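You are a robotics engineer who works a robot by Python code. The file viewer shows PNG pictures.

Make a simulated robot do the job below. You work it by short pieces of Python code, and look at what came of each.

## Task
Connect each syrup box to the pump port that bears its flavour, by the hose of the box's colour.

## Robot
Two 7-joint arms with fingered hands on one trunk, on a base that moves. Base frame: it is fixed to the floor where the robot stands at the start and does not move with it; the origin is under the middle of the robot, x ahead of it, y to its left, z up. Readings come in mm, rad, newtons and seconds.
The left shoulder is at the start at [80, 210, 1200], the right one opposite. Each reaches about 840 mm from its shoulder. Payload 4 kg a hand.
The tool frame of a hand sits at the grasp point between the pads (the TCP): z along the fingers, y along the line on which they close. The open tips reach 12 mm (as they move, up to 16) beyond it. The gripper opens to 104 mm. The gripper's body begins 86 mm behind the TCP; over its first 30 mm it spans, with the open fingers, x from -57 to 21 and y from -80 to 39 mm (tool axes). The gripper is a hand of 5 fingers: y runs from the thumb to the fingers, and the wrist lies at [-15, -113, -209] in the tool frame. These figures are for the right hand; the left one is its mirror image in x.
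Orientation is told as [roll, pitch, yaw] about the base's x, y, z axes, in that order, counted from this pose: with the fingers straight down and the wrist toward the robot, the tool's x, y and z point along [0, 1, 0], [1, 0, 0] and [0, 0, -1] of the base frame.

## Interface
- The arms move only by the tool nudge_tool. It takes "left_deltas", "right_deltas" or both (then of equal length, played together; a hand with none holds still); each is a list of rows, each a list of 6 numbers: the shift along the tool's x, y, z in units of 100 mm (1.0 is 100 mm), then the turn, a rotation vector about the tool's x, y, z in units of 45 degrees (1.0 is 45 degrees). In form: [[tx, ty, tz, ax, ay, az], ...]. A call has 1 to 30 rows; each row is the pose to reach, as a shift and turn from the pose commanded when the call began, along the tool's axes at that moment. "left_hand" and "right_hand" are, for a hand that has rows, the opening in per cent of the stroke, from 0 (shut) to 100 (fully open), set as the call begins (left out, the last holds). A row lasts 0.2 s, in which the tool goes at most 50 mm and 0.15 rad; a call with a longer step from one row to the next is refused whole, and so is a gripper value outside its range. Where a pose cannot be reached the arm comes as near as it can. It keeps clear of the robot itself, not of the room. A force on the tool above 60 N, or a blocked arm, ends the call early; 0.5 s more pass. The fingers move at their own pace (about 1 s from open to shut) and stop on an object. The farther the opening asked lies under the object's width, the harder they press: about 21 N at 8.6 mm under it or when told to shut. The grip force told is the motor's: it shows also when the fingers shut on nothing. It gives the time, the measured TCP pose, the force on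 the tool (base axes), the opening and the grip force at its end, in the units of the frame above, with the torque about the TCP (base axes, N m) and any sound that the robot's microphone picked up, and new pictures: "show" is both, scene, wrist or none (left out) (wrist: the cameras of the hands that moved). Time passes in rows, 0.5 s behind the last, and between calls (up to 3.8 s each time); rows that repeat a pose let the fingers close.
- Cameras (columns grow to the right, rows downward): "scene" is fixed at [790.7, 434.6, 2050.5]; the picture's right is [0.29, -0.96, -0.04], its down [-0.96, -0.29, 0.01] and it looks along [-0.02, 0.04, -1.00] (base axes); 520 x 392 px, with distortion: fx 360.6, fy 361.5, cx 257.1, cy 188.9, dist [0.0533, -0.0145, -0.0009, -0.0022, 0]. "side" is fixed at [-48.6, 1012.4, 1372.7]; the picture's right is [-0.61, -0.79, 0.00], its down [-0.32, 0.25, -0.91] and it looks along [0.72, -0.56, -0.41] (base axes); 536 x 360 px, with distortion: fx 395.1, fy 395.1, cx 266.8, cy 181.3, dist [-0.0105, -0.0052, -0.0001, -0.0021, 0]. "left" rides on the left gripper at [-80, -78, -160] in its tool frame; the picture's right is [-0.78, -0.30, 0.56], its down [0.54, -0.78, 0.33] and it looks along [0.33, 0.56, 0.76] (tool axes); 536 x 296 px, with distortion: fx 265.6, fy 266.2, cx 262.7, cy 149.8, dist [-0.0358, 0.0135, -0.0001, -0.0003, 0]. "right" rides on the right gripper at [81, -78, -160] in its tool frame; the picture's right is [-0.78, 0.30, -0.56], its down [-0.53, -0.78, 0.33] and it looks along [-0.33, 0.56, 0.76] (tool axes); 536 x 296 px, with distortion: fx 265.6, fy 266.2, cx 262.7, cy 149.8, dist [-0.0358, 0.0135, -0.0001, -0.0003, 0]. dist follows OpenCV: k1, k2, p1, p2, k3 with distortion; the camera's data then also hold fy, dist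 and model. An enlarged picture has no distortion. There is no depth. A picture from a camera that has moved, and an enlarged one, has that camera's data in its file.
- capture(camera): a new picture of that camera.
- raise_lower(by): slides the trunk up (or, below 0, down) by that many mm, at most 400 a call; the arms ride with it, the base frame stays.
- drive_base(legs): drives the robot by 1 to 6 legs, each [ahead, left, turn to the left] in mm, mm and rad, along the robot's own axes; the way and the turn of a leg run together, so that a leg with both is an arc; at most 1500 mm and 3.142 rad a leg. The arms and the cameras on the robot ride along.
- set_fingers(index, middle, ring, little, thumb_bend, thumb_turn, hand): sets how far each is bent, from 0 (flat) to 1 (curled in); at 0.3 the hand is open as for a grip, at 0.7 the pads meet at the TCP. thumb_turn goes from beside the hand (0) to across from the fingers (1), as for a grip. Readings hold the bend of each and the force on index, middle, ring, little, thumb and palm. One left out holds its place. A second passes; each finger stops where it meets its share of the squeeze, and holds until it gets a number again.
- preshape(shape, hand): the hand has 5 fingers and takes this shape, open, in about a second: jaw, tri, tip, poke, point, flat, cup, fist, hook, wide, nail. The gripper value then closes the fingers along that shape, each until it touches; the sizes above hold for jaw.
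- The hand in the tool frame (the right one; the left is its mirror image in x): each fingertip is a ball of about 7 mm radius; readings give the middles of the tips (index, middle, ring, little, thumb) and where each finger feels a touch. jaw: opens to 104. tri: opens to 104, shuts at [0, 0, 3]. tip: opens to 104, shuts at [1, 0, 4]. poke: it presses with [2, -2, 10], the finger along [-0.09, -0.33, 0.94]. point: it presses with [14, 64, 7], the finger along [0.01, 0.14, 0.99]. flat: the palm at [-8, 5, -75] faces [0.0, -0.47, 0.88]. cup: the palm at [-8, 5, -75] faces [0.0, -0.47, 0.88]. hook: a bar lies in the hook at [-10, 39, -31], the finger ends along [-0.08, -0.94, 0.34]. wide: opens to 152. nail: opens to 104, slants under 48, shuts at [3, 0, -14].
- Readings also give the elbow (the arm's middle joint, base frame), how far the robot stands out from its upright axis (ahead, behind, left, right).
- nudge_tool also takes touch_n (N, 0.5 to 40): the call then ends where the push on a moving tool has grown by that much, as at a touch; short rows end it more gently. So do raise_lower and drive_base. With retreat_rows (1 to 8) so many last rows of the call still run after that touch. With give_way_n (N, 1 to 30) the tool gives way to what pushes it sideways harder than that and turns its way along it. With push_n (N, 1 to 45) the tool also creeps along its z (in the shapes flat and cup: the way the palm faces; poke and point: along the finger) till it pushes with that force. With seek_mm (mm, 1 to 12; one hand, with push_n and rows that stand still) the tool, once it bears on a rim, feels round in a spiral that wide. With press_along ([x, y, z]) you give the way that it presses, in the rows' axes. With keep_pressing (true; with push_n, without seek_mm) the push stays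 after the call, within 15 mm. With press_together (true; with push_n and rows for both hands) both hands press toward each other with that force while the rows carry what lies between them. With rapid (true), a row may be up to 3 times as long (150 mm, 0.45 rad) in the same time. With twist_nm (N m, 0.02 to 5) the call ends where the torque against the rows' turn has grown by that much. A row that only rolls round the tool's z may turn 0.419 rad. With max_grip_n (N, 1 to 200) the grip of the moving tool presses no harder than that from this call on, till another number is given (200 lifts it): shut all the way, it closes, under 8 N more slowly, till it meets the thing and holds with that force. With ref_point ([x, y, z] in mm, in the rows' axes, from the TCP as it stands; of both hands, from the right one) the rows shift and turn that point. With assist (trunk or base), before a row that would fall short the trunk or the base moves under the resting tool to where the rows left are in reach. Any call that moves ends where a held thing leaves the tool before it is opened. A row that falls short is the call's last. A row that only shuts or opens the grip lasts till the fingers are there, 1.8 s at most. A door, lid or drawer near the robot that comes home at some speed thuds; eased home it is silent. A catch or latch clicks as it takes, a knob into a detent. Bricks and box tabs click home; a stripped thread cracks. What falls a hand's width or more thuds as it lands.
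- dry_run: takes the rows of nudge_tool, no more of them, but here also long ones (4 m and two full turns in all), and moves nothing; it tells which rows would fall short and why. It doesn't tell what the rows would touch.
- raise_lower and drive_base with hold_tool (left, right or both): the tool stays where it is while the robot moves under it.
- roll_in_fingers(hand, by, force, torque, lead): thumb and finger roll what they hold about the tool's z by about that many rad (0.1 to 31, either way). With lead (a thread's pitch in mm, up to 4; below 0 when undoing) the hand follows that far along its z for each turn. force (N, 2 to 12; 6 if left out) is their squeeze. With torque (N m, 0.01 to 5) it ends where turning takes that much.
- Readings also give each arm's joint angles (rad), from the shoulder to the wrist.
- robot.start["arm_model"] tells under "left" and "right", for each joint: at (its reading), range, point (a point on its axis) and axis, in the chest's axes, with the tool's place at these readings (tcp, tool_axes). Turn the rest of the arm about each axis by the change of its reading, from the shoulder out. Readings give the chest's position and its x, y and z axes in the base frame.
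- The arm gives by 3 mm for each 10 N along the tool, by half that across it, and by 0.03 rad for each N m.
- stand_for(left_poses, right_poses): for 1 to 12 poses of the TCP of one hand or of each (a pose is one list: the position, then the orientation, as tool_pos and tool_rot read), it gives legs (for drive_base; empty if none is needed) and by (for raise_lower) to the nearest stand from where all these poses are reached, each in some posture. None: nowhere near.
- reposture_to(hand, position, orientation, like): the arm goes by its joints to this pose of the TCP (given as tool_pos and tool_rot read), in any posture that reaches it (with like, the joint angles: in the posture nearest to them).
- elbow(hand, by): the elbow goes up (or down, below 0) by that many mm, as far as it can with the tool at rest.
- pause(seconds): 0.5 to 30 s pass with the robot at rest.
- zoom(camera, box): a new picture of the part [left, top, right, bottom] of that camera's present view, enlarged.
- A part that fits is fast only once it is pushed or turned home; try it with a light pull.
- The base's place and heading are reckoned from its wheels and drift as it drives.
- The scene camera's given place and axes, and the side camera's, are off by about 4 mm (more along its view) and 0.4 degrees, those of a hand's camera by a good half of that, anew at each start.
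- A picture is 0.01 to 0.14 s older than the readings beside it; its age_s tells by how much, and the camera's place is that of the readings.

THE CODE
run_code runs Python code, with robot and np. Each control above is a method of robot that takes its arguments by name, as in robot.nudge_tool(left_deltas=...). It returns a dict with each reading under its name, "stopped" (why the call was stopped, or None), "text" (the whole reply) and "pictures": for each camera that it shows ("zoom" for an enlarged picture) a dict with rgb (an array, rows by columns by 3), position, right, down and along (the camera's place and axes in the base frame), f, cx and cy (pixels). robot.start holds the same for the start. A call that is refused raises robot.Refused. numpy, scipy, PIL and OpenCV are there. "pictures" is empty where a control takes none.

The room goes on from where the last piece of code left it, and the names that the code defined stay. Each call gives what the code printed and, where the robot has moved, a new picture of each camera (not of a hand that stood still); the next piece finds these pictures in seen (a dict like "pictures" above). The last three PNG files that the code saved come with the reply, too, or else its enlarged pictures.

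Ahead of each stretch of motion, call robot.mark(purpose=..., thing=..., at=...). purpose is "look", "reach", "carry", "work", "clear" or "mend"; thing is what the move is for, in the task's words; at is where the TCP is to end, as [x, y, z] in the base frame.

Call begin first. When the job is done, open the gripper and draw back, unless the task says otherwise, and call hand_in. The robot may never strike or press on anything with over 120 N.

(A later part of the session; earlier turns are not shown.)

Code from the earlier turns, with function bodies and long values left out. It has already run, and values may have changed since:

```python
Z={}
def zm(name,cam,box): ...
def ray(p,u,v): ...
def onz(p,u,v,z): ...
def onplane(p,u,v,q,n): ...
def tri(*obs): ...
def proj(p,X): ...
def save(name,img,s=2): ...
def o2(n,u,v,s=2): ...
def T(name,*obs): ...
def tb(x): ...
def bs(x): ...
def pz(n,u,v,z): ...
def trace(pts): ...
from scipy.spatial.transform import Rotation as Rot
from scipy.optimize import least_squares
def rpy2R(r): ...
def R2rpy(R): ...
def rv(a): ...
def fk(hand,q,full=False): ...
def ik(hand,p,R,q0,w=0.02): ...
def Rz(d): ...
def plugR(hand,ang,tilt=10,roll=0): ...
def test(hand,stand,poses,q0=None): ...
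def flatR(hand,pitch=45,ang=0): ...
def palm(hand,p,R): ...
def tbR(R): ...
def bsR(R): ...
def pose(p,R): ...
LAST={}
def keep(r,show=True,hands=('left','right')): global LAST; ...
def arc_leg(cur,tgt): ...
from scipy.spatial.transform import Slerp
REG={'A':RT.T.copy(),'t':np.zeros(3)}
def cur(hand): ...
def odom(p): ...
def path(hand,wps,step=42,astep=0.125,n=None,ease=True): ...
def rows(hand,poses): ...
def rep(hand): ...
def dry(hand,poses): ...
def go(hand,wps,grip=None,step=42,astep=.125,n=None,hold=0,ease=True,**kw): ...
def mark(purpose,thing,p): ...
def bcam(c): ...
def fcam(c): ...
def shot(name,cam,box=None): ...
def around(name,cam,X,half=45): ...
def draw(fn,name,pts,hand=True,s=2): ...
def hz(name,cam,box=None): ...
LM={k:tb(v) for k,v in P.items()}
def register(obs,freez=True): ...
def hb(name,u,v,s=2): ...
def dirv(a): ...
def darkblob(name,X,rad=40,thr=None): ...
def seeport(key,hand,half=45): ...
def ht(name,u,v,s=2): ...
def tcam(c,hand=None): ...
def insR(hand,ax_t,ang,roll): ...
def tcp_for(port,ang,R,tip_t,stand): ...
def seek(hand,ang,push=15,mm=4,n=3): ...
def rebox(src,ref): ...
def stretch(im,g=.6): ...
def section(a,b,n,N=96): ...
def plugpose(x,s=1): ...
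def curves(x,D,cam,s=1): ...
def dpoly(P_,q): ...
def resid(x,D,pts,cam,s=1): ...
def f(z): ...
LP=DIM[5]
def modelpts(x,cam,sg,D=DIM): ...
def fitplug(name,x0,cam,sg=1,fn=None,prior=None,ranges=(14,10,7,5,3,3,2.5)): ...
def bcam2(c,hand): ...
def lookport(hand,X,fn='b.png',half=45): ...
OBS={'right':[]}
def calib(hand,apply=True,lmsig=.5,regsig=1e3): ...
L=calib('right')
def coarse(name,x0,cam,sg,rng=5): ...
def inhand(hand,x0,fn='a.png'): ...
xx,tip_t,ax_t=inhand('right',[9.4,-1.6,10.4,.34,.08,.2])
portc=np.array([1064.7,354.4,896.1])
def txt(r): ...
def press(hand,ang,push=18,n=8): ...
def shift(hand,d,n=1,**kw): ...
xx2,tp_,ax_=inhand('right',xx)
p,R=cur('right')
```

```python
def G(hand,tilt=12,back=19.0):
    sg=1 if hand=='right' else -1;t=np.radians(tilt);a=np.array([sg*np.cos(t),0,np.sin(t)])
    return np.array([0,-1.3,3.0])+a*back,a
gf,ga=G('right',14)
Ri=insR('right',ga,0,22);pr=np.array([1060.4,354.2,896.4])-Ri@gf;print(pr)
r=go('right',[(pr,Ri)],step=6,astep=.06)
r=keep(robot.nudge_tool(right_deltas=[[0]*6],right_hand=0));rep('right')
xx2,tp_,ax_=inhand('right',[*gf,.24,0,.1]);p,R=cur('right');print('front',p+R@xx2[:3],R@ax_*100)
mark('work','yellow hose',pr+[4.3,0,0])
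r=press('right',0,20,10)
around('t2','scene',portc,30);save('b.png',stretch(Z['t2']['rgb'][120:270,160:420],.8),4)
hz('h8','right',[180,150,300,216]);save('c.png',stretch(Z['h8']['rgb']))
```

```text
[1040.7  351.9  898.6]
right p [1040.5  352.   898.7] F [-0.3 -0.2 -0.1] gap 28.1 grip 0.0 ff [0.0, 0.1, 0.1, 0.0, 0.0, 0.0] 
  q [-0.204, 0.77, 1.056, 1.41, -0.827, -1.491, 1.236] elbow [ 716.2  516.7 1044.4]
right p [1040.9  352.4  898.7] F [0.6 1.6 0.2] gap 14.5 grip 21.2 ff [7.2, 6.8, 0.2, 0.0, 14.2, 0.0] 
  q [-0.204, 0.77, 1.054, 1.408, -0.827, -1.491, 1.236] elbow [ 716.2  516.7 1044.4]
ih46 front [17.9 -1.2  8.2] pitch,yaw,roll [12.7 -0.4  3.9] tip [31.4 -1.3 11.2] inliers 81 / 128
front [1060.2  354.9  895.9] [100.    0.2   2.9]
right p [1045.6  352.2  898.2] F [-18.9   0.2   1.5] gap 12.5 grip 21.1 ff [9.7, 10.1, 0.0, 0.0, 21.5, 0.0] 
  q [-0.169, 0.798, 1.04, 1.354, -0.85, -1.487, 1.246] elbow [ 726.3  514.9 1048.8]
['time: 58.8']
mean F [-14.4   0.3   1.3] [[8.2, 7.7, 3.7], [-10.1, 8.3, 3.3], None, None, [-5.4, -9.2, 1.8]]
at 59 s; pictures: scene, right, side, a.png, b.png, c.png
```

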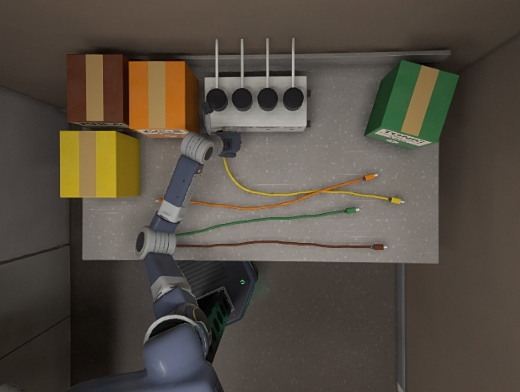

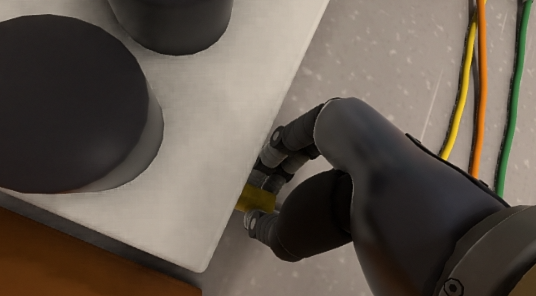

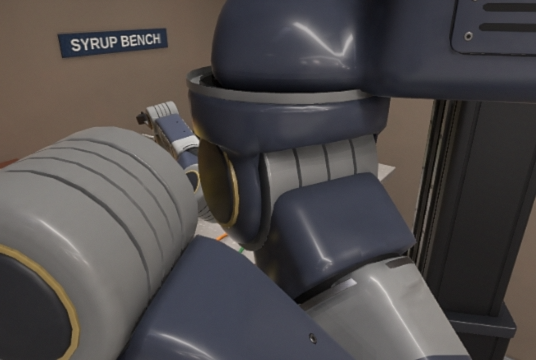

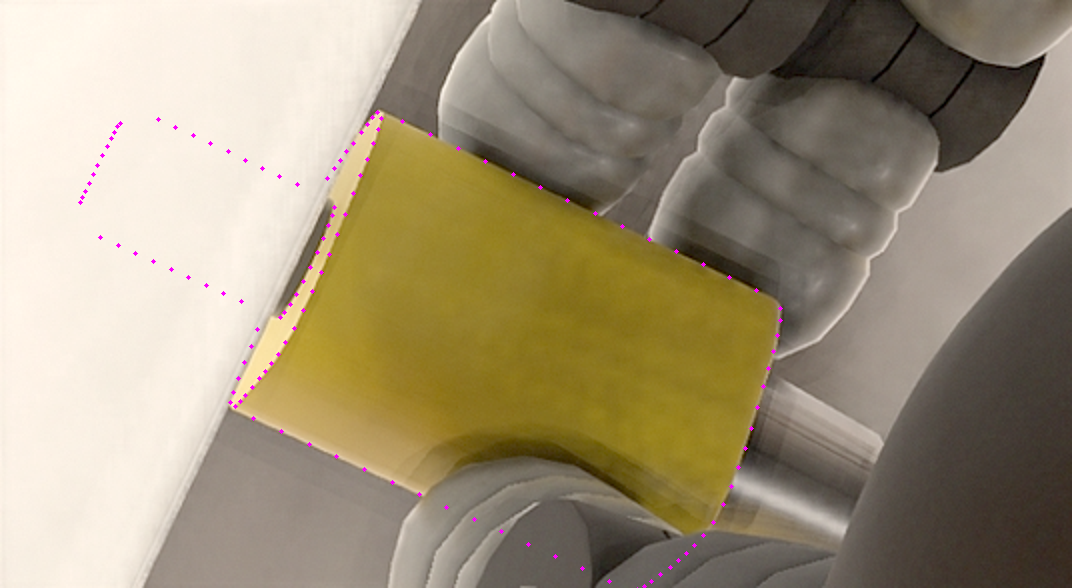

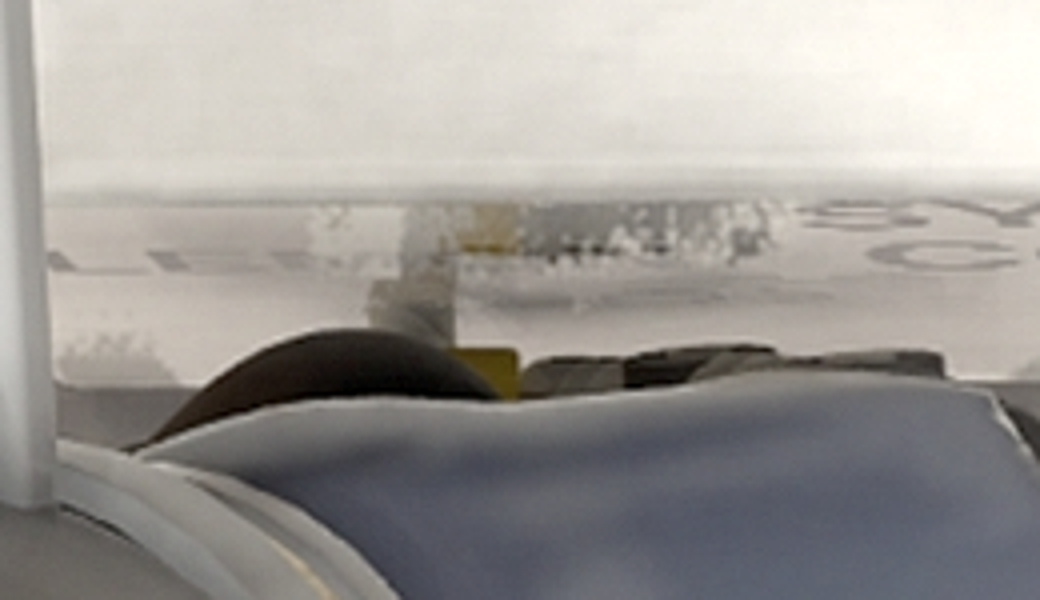

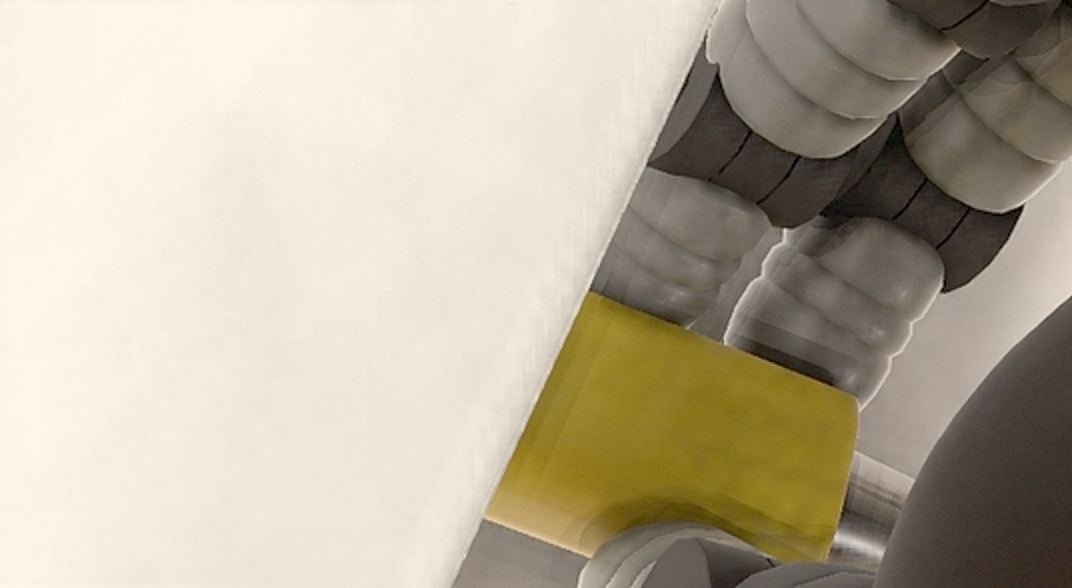

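```python
r=press('right',0,29,8)
around('t2','scene',portc,30);save('b.png',stretch(Z['t2']['rgb'][120:270,160:420],.8),4)
hz('h8','right',[180,150,300,216]);save('c.png',stretch(Z['h8']['rgb']))
```

```text
right p [1052.3  351.2  898.9] F [-26.1   2.1   2.9] gap 12.7 grip 21.0 ff [14.3, 9.1, 0.1, 0.0, 22.9, 0.1] 
  q [-0.14, 0.822, 1.028, 1.304, -0.866, -1.484, 1.257] elbow [ 734.8  512.5 1051.8]
['time: 60.8']
mean F [-23.3   0.5   2.7] [[9.5, 8.7, 4.7], [-10.8, 8.7, 3.1], None, None, [-10.3, -9.3, 1.2]]
at 61 s; pictures: scene, right, side, b.png, c.png
```

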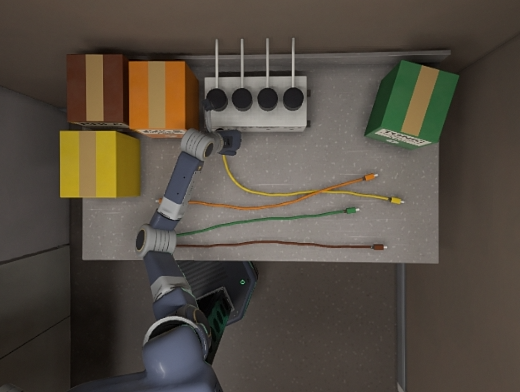

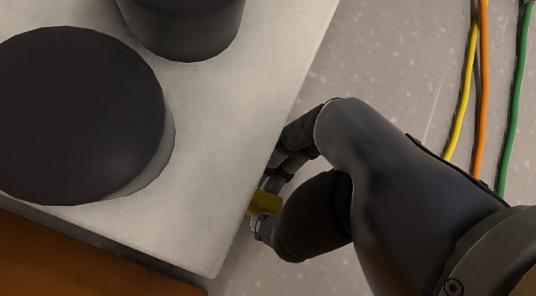

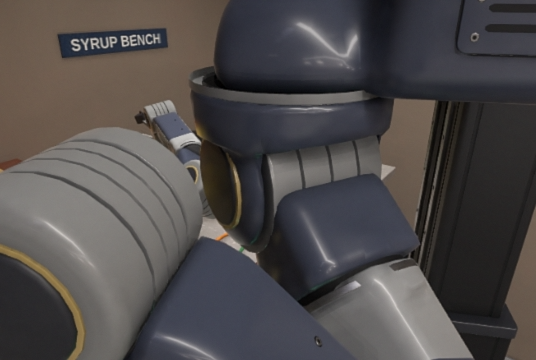

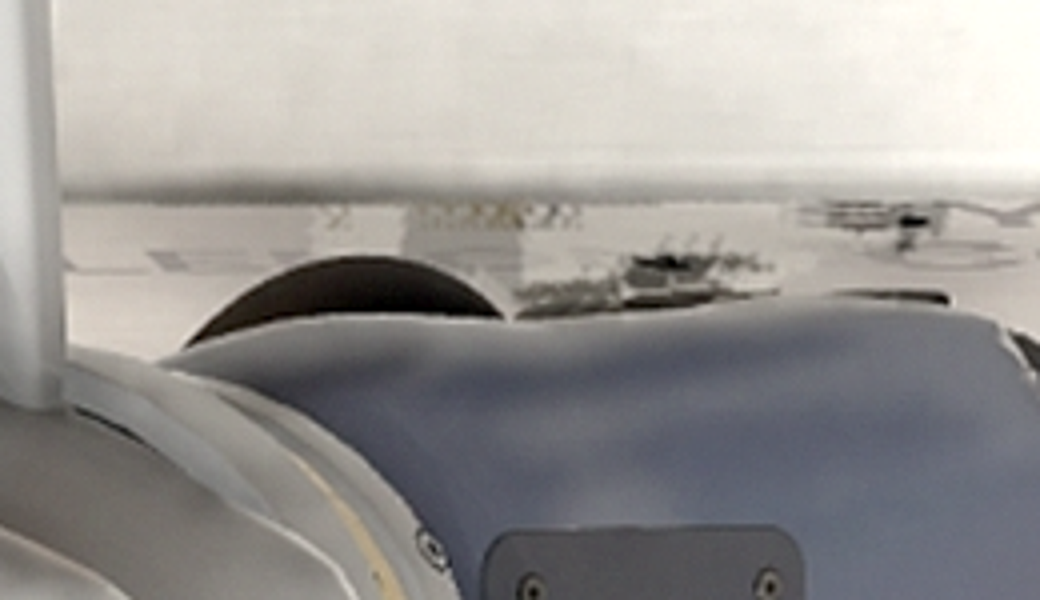

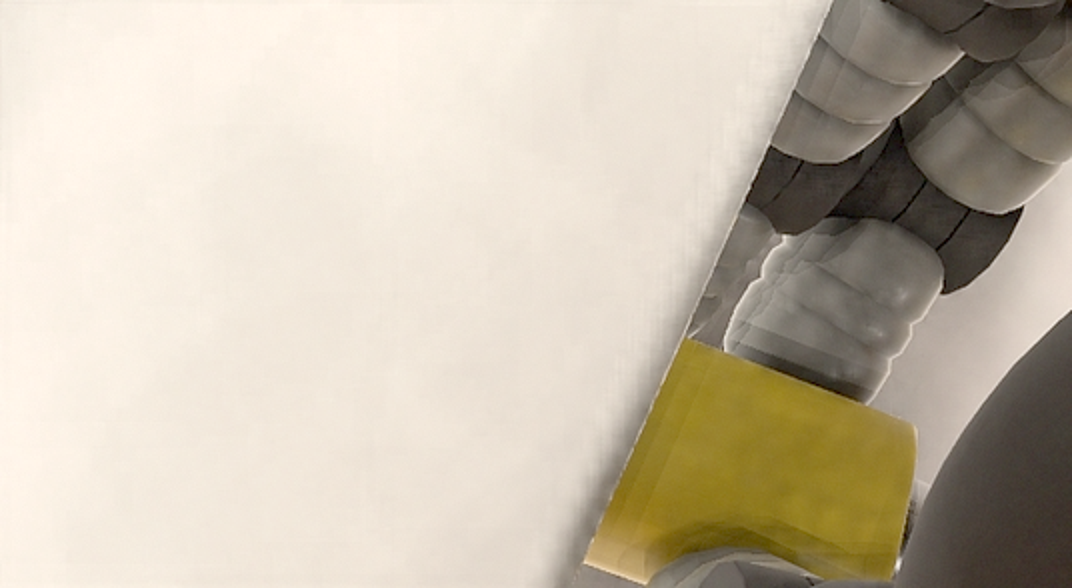

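```python
r=shift('right',[-13,0,0],3)
for i in range(3):
    F=(REG['A']@np.array(LAST['right_wrist_force']))[0]
    if F>3.5: break
    r=shift('right',[-min(5,(4.5-F)/1.7),0,0],2)
around('t2','scene',portc,30);save('b.png',stretch(Z['t2']['rgb'][120:270,160:420],.8),4)
hz('h8','right',[180,150,300,216]);save('c.png',stretch(Z['h8']['rgb']))
```

```text
right p [1048.6  351.   899.8] F [-5.9 -1.1  1.1] gap 12.3 grip 21.1 ff [10.1, 9.4, 0.0, 0.0, 19.5, 0.1] 
  q [-0.169, 0.798, 1.035, 1.358, -0.845, -1.485, 1.244] elbow [ 725.6  514.7 1048.2]
['time: 61.9']
right p [1048.7  351.   899.4] F [ 1.6 -0.9  2.2] gap 12.2 grip 20.8 ff [10.2, 9.0, 0.1, 0.1, 18.9, 0.0] 
  q [-0.178, 0.787, 1.04, 1.375, -0.834, -1.485, 1.243] elbow [ 722.2  514.5 1045.4]
['time: 62.6']
right p [1046.7  351.5  899.9] F [ 4.7 -0.7  2. ] gap 12.2 grip 21.3 ff [10.6, 9.0, 0.0, 0.0, 18.9, 0.0] 
  q [-0.185, 0.782, 1.04, 1.382, -0.831, -1.485, 1.243] elbow [ 721.4  513.5 1046.6]
['time: 63.2']
at 63 s; pictures: scene, right, left, side, b.png, c.png
```

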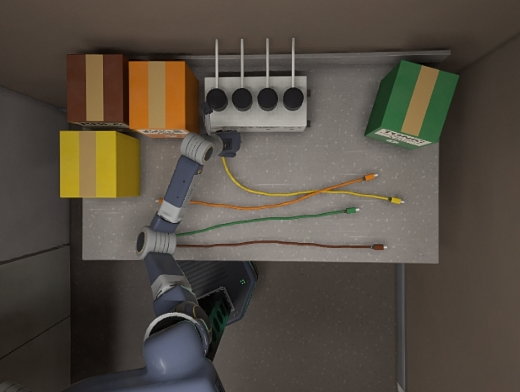

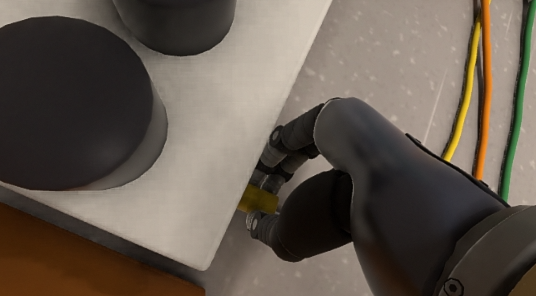

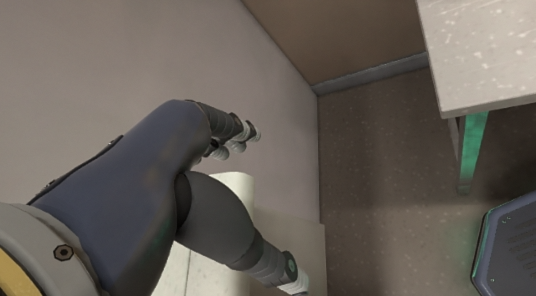

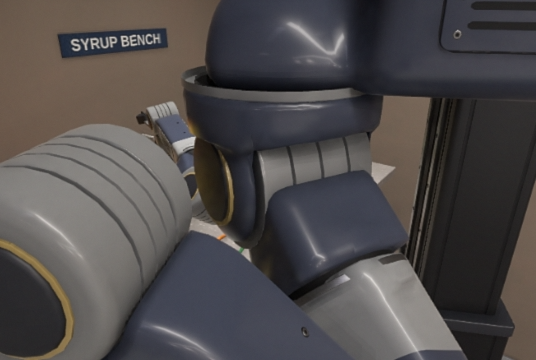

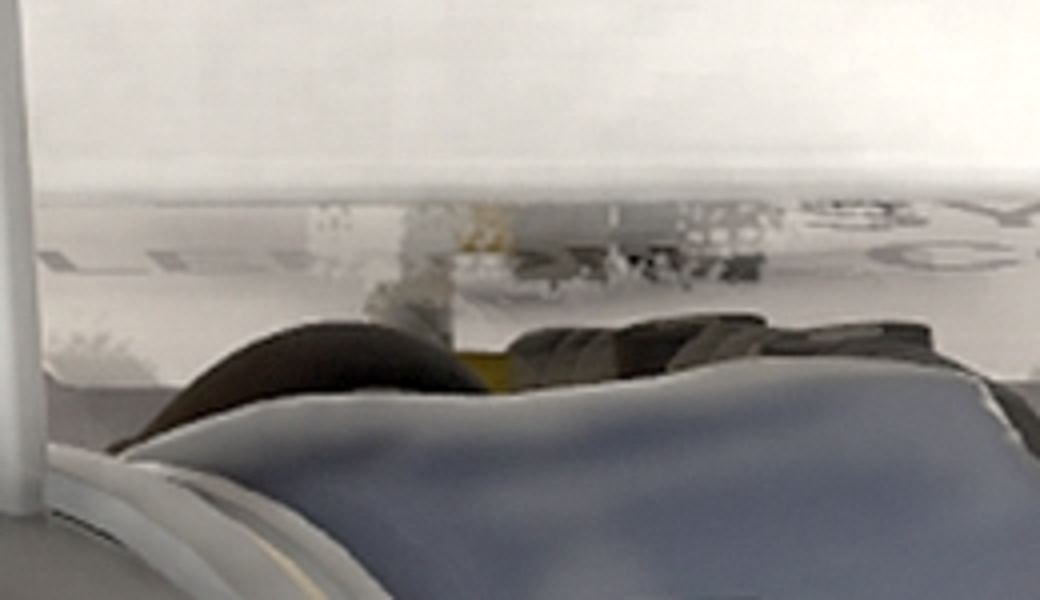

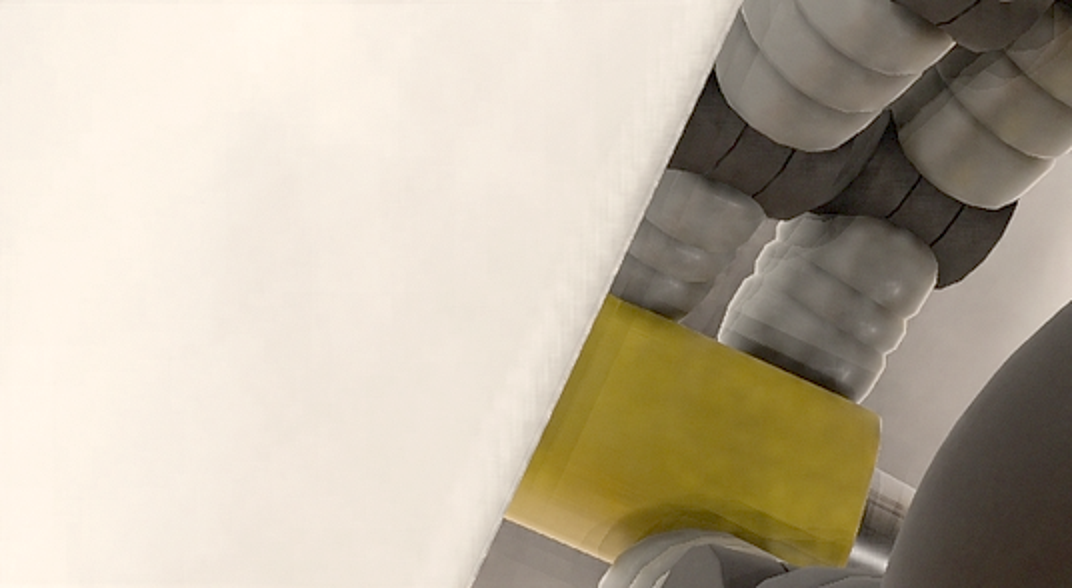

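```python
mark('clear','yellow hose',[1015,356,960])
r=keep(robot.nudge_tool(right_deltas=[[0]*6],right_hand=36));rep('right')
xx2,tp_,ax_=inhand('right',[13,-1.3,7,.24,0,.1]);p,R=cur('right');print('front',p+R@xx2[:3],R@ax_*100)
def grasp_pose(hand,tip,ang,tilt=10,back=19.0,z=859.3):
    R=plugR(hand,ang,tilt,0);gf,ga=G(hand,tilt,back);fr=np.array(tip,float)-dirv(ang)*LP
    q=fr-R@gf;q[2]=z;return q,R
a=LM['gL_tip']-LM['gL_col'];ang=np.degrees(np.arctan2(a[1],a[0]));print(ang)
pg,Rg=grasp_pose('right',LM['gL_tip'],ang);print(pg)
Rm=Slerp([0,1],Rot.from_matrix([R,Rg]))
wps=[(p+[-12,2,38],R),((950,410,975),Rm(.25).as_matrix()),((760,575,940),Rm(.9).as_matrix()),(pg+[0,0,35],Rg),(pg+[0,0,6],Rg)]
dry('right',path('right',wps))
```

```text
right p [1046.4  350.5  900.7] F [-0.6 -0.1 -0.2] gap 36.8 grip 0.1 ff [0.0, 0.0, 0.1, 0.1, 0.0, 0.0] 
  q [-0.183, 0.784, 1.04, 1.382, -0.833, -1.485, 1.241] elbow [ 720.4  514.4 1047.4]
ih47 front [ 8.7  0.4 10.6] pitch,yaw,roll [ 5.7 -4.5 13.8] tip [22.5 -0.6 12. ] inliers 66 / 132
front [1057.5  353.2  893. ] [98.5  2.5 16.9]
98.02811133537473
[707.2 614.2 859.3]
dry: every row is in reach
right fingertips at the last pose, as now bent (base frame): [[515.0, 842.0, 868.0], [524.0, 827.0, 865.0], [507.0, 788.0, 921.0], [512.0, 776.0, 927.0], [473.0, 811.0, 868.0]]
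at 66 s; pictures: scene, right, side, a.png
```

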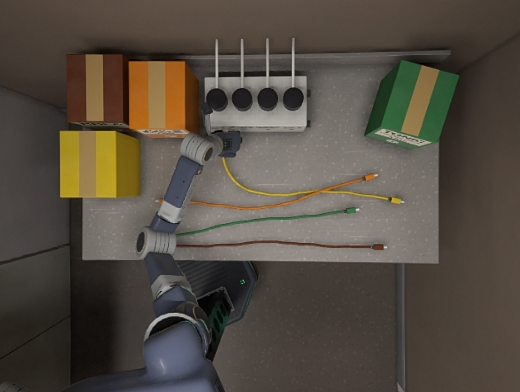

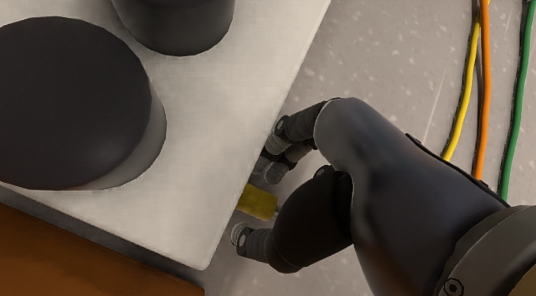

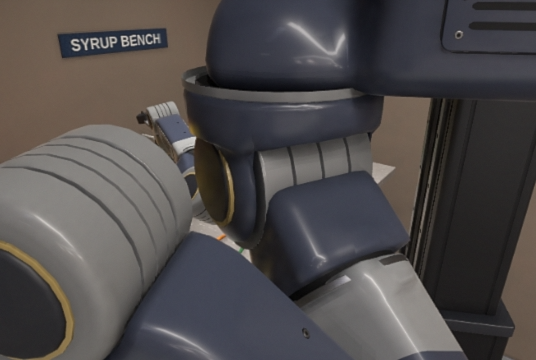

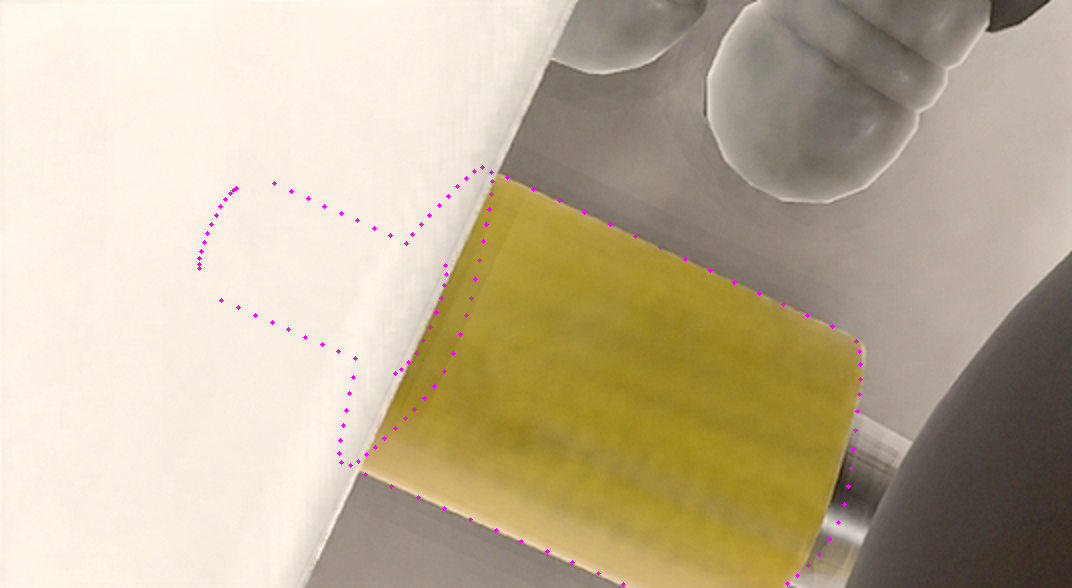

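```python
mark('reach','green hose',pg)
r=go('right',wps,grip=40)
def ontable(hand,tip,ang,fn='a.png',half=55):
    p,R=cur(hand);sg=1 if hand=='right' else -1;fr=R.T@(np.array(tip)-dirv(ang)*LP-p);a=R.T@dirv(ang)
    nm=f'ot{len(Z)}';around(nm,hand,np.array(tip)-dirv(ang)*22,half);c=tcam(Z[nm],hand)
    x0=[*fr,np.arcsin(a[2]),np.arctan2(a[1],sg*a[0]),0]
    x,tp,ax=fitplug(nm,coarse(nm,x0,c,sg,6),c,sg,fn=fn,ranges=(7,5,4,3,3,2.5))
    t=p+R@tp;a=R@ax;an=np.degrees(np.arctan2(a[1],a[0]));print('tip bench',t,'ang',round(an,1),'slope',round(np.degrees(np.arcsin(a[2])),1));return t,an,x
t,an,x=ontable('right',LM['gL_tip'],ang)
around('t2','scene',portc,30);save('b.png',stretch(Z['t2']['rgb'][120:330,160:420],.8),4)
around('s2','side',portc,30);save('c.png',stretch(Z['s2']['rgb']),2)
```

```text
right p [705.1 614.5 864.2] F [-0.2 -0.3  0.2] gap 40.9 grip 0.1 ff [0.1, 0.1, 0.0, 0.0, 0.0, 0.1] 
  q [-1.422, -0.387, 0.367, 2.117, -0.464, -1.473, 1.433] elbow [593.6 254.9 996.4]
ot48 front [17.2  0.2 12.3] pitch,yaw,roll [ 9.6 -0.6  3.4] tip [30.9  0.1 14.6] inliers 118 / 128
tip bench [700.5 647.1 855.3] ang 98.6 slope 0.7
at 70 s; pictures: scene, right, side, a.png, b.png, c.png
```

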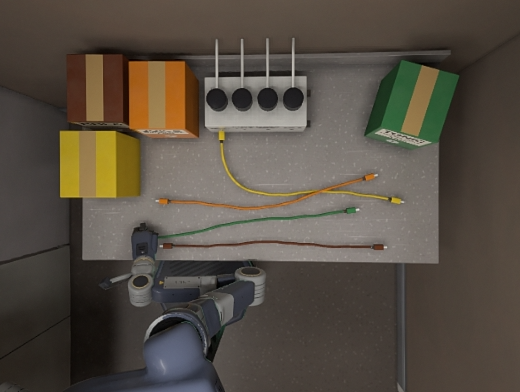

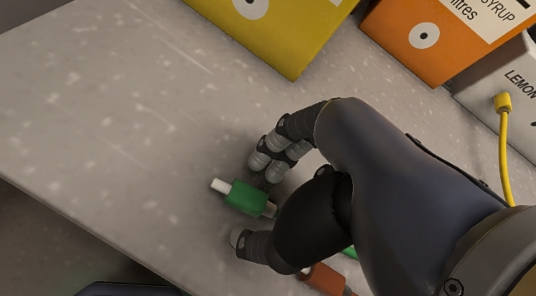

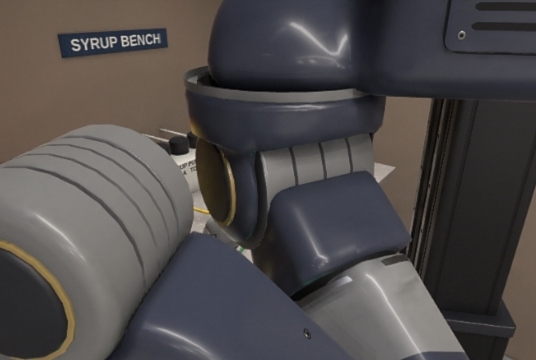

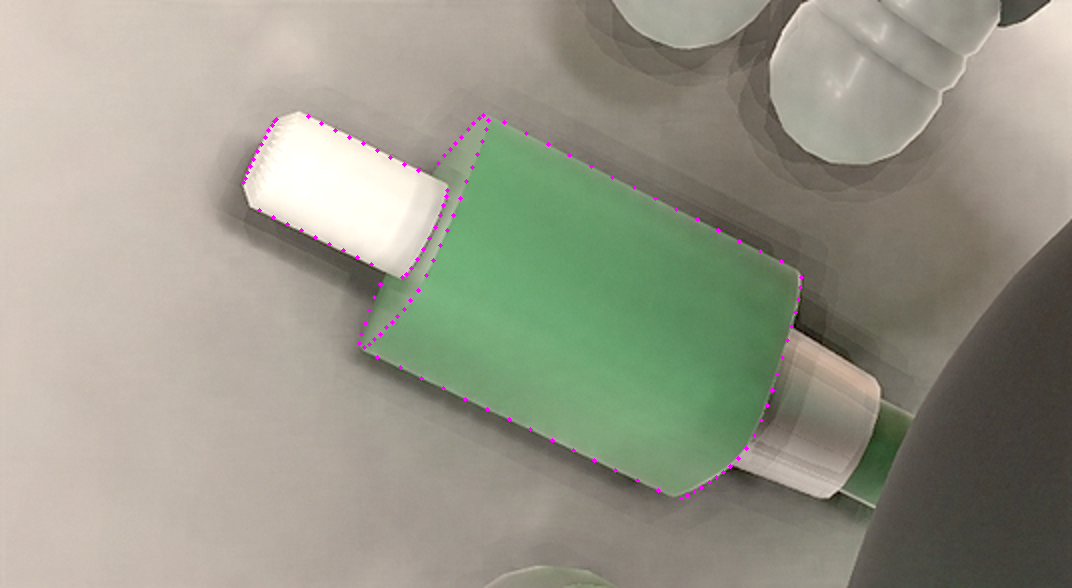

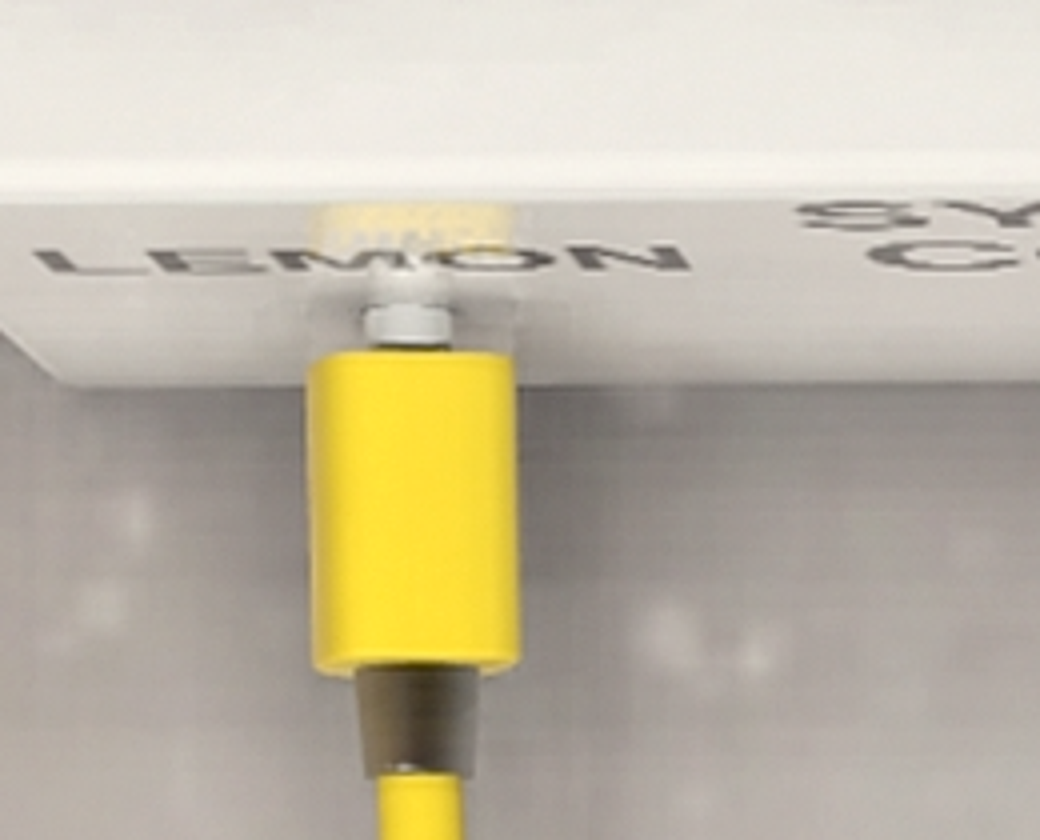

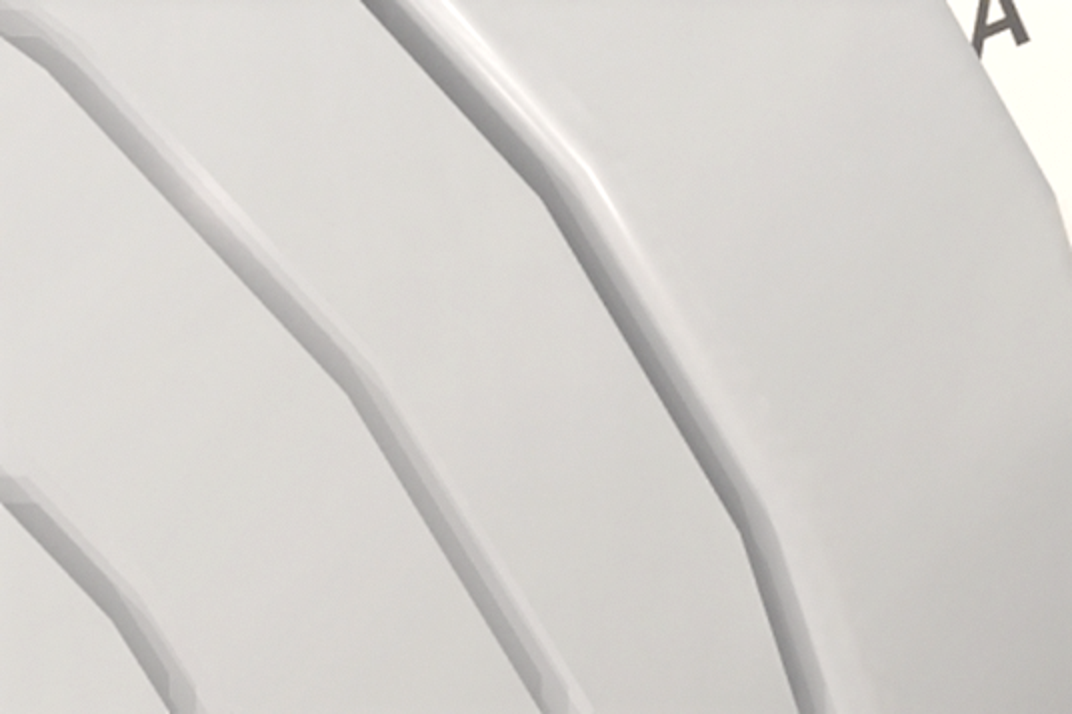

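```python
pg,Rg=grasp_pose('right',t,an);print(pg)
r=go('right',[(pg,Rg)],step=5,n=2)
r=keep(robot.nudge_tool(right_deltas=[[0]*6]*2,right_hand=0));rep('right');print(r['right_fingertips'],r['right_touch'])
xg,tip_t,ax_t=inhand('right',[*G('right',10)[0],.175,0,.06])
```

```text
[706.8 614.3 859.3]
right p [708.  615.5 861.6] F [ 0.9  0.  -1.3] gap 40.9 grip 0.1 ff [0.0, 0.1, 0.1, 0.0, 0.0, 0.1] 
  q [-1.422, -0.393, 0.365, 2.105, -0.471, -1.452, 1.436] elbow [595.6 256.1 994.8]
right p [708.  615.5 861.7] F [-0.4 -0.5 -0.7] gap 11.4 grip 21.5 ff [9.1, 10.2, 0.0, 0.0, 19.2, 0.1] 
  q [-1.422, -0.393, 0.365, 2.105, -0.469, -1.452, 1.436] elbow [595.6 256.1 994.8]
[[9.3, 12.6, 3.4], [-8.4, 12.6, 4.0], [-25.0, -7.2, -62.0], [-36.3, -7.5, -67.8], [0.1, -14.9, 2.9]] [[9.2, 7.3, 4.6], [-8.4, 8.6, 4.0], None, None, [0.5, -9.5, 3.8]]
ih50 front [17.4 -1.9  8.3] pitch,yaw,roll [ 9.3 -1.3  3.7] tip [31.1 -2.2 10.6] inliers 100 / 128
at 73 s; pictures: scene, right, side, a.png
```

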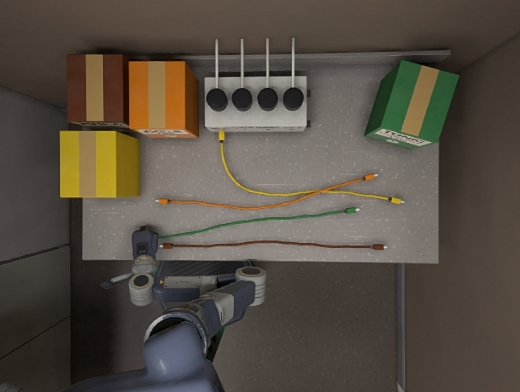

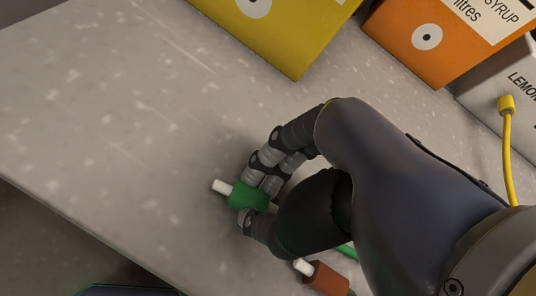

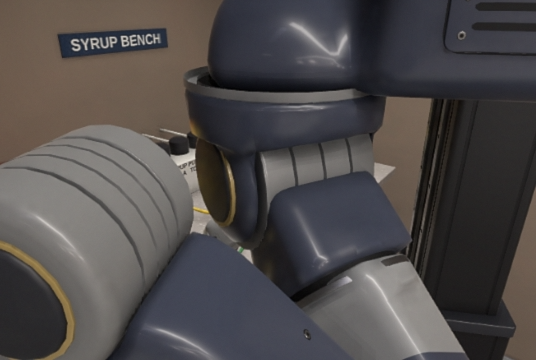

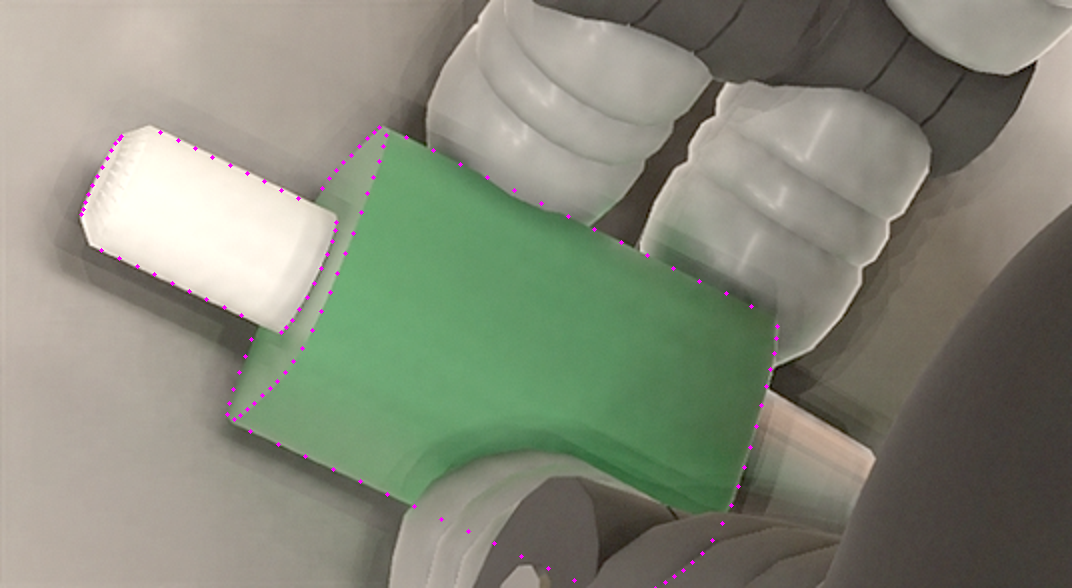

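```python
port=L['p3'].copy();port[2]=896.1
mark('carry','green hose',port-[33,0,-3])
p,R=cur('right');r=go('right',[(p+[0,0,14],R)],step=5)
print(r['right_fingertips'],r['right_touch'])
xg,tip_t,ax_t=inhand('right',xg)
```

```text
right p [707.2 616.3 874.4] F [-0.4 -1.1 -0.7] gap 11.4 grip 21.6 ff [9.1, 10.7, 0.1, 0.0, 19.8, 0.0] 
  q [-1.415, -0.374, 0.374, 2.14, -0.466, -1.492, 1.396] elbow [590.4 258.5 995.5]
[[9.3, 12.6, 3.4], [-7.1, 13.1, 3.8], [-25.5, -4.7, -66.4], [-37.0, -6.1, -71.5], [-0.3, -14.1, 2.9]] [[7.6, 8.2, 3.4], [-8.6, 8.1, 3.9], None, None, [0.2, -9.9, 2.9]]
ih51 front [17.3 -1.5  8.4] pitch,yaw,roll [10.2 -0.5  4.8] tip [31.  -1.6 10.8] inliers 111 / 129
at 74 s; pictures: scene, right, side, a.png
```

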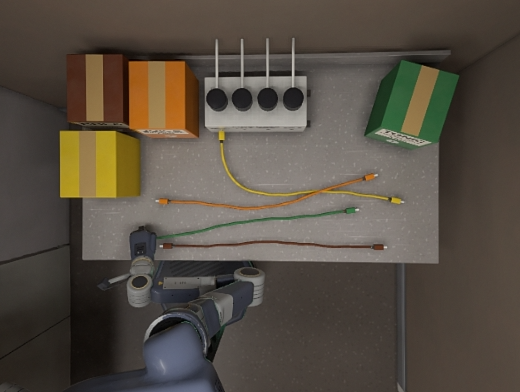

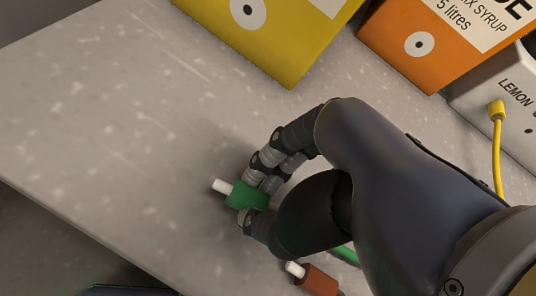

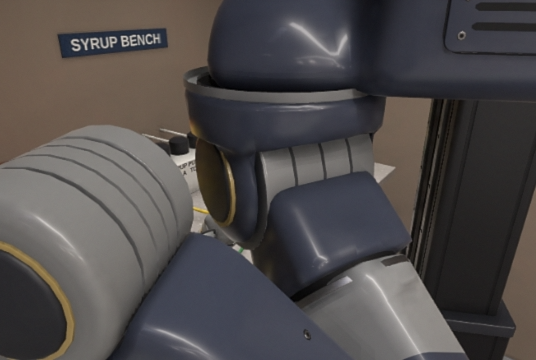

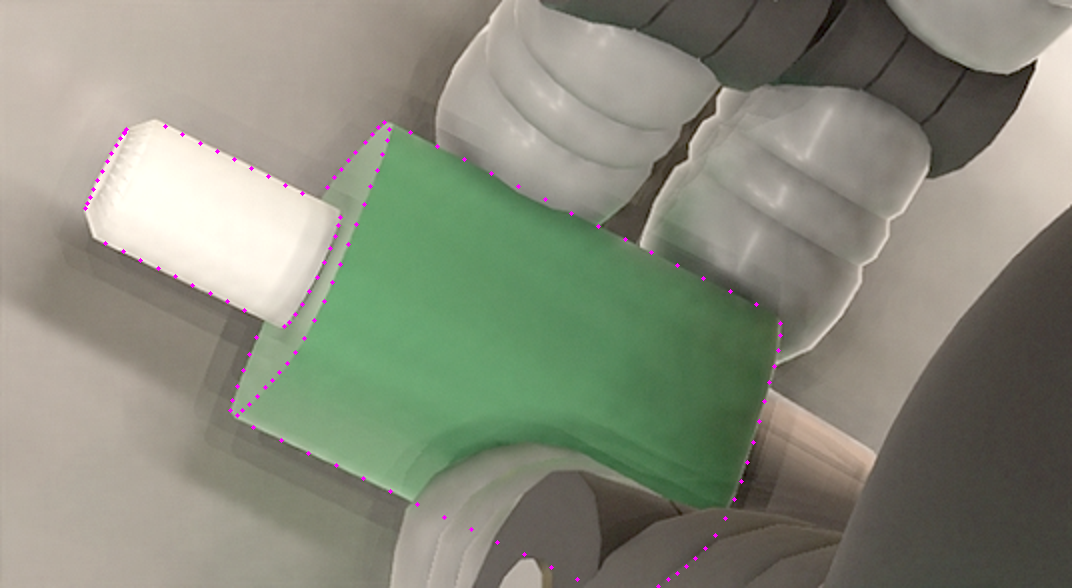

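```python
for k in('p1','p2','p3','p4','juice_port'): LM[k]=L[k].copy()
p,R=cur('right');Ri=insR('right',ax_t,0,15);Rm=Slerp([0,1],Rot.from_matrix([R,Ri]))
ps=tcp_for(port,0,Ri,tip_t,75)
wps=[((735,595,925),Rm(.18).as_matrix()),((850,450,950),Rm(.6).as_matrix()),((925,275,925),Rm(.95).as_matrix()),(ps,Ri)]
dry('right',path('right',wps+[(tcp_for(port,0,Ri,tip_t,-14),Ri)]))
r=go('right',wps,step=32,astep=.11,show='wrist')
xg,tip_t,ax_t=inhand('right',xg)
def relfix(hand,keys,sig=.8,half=40):
    """translation error of the pose reading, from the ports in view"""
    ob=[]
    for i,k in enumerate(keys):
        Y,o=lookport(hand,LM[k],fn=f'q{i%2}.png',half=half);ob.append((k,o));OBS.setdefault(hand,[]).append((k,*o))
    def f(x):
        e=[]
        for k,(c,u,v) in ob:
            c=dict(c);c['tool']=(c['tool'][0]+REG['A'].T@x[:3],rv(x[3:]/1000)@c['tool'][1]);o,d=ray(bcam2(c,hand),u,v);e+=list(np.cross(d,LM[k]-o)/.2)
        return np.r_[e,x[:3]/sig,x[3:]/1.5]
    s=least_squares(f,np.zeros(6));print('reading offset',s.x,'cost',round(2*s.cost,1))
    return s.x[:3]
off=relfix('right',['p3','p4'])
p,R=cur('right');print('tip',p+off+R@tip_t,'axis',R@ax_t*100)
```

```text
dry: every row is in reach
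right fingertips at the last pose, as now bent (base frame): [[965.0, 531.0, 904.0], [949.0, 526.0, 901.0], [922.0, 517.0, 969.0], [909.0, 513.0, 972.0], [949.0, 552.0, 910.0]]
right p [959.4 200.8 904.3] F [ 0.8  0.4 -0.4] gap 11.5 grip 20.8 ff [9.6, 10.2, 0.0, 0.1, 19.8, 0.0] 
  q [0.042, 0.634, 1.059, 1.606, -0.754, -1.51, 0.859] elbow [ 715.4  463.6 1019.1]
ih52 front [17.8 -1.5  7.9] pitch,yaw,roll [ 9.9 -0.   3.8] tip [31.4 -1.5 10.3] inliers 103 / 128
lp53 blob 258.0 152.5 [  55   80 2045] at z: [1065.2  204.2  896.4]
lp54 blob 257.0 149.9 [  39   73 1306] at z: [1065.6  128.5  896.2]
reading offset [-0.6 -0.1 -0.9  0.4  0.5 -1. ] cost 5.8
tip [991.6 203.1 899.4] axis [100.   -0.7   0.5]
at 79 s; pictures: scene, right, side, a.png, q0.png, q1.png
```

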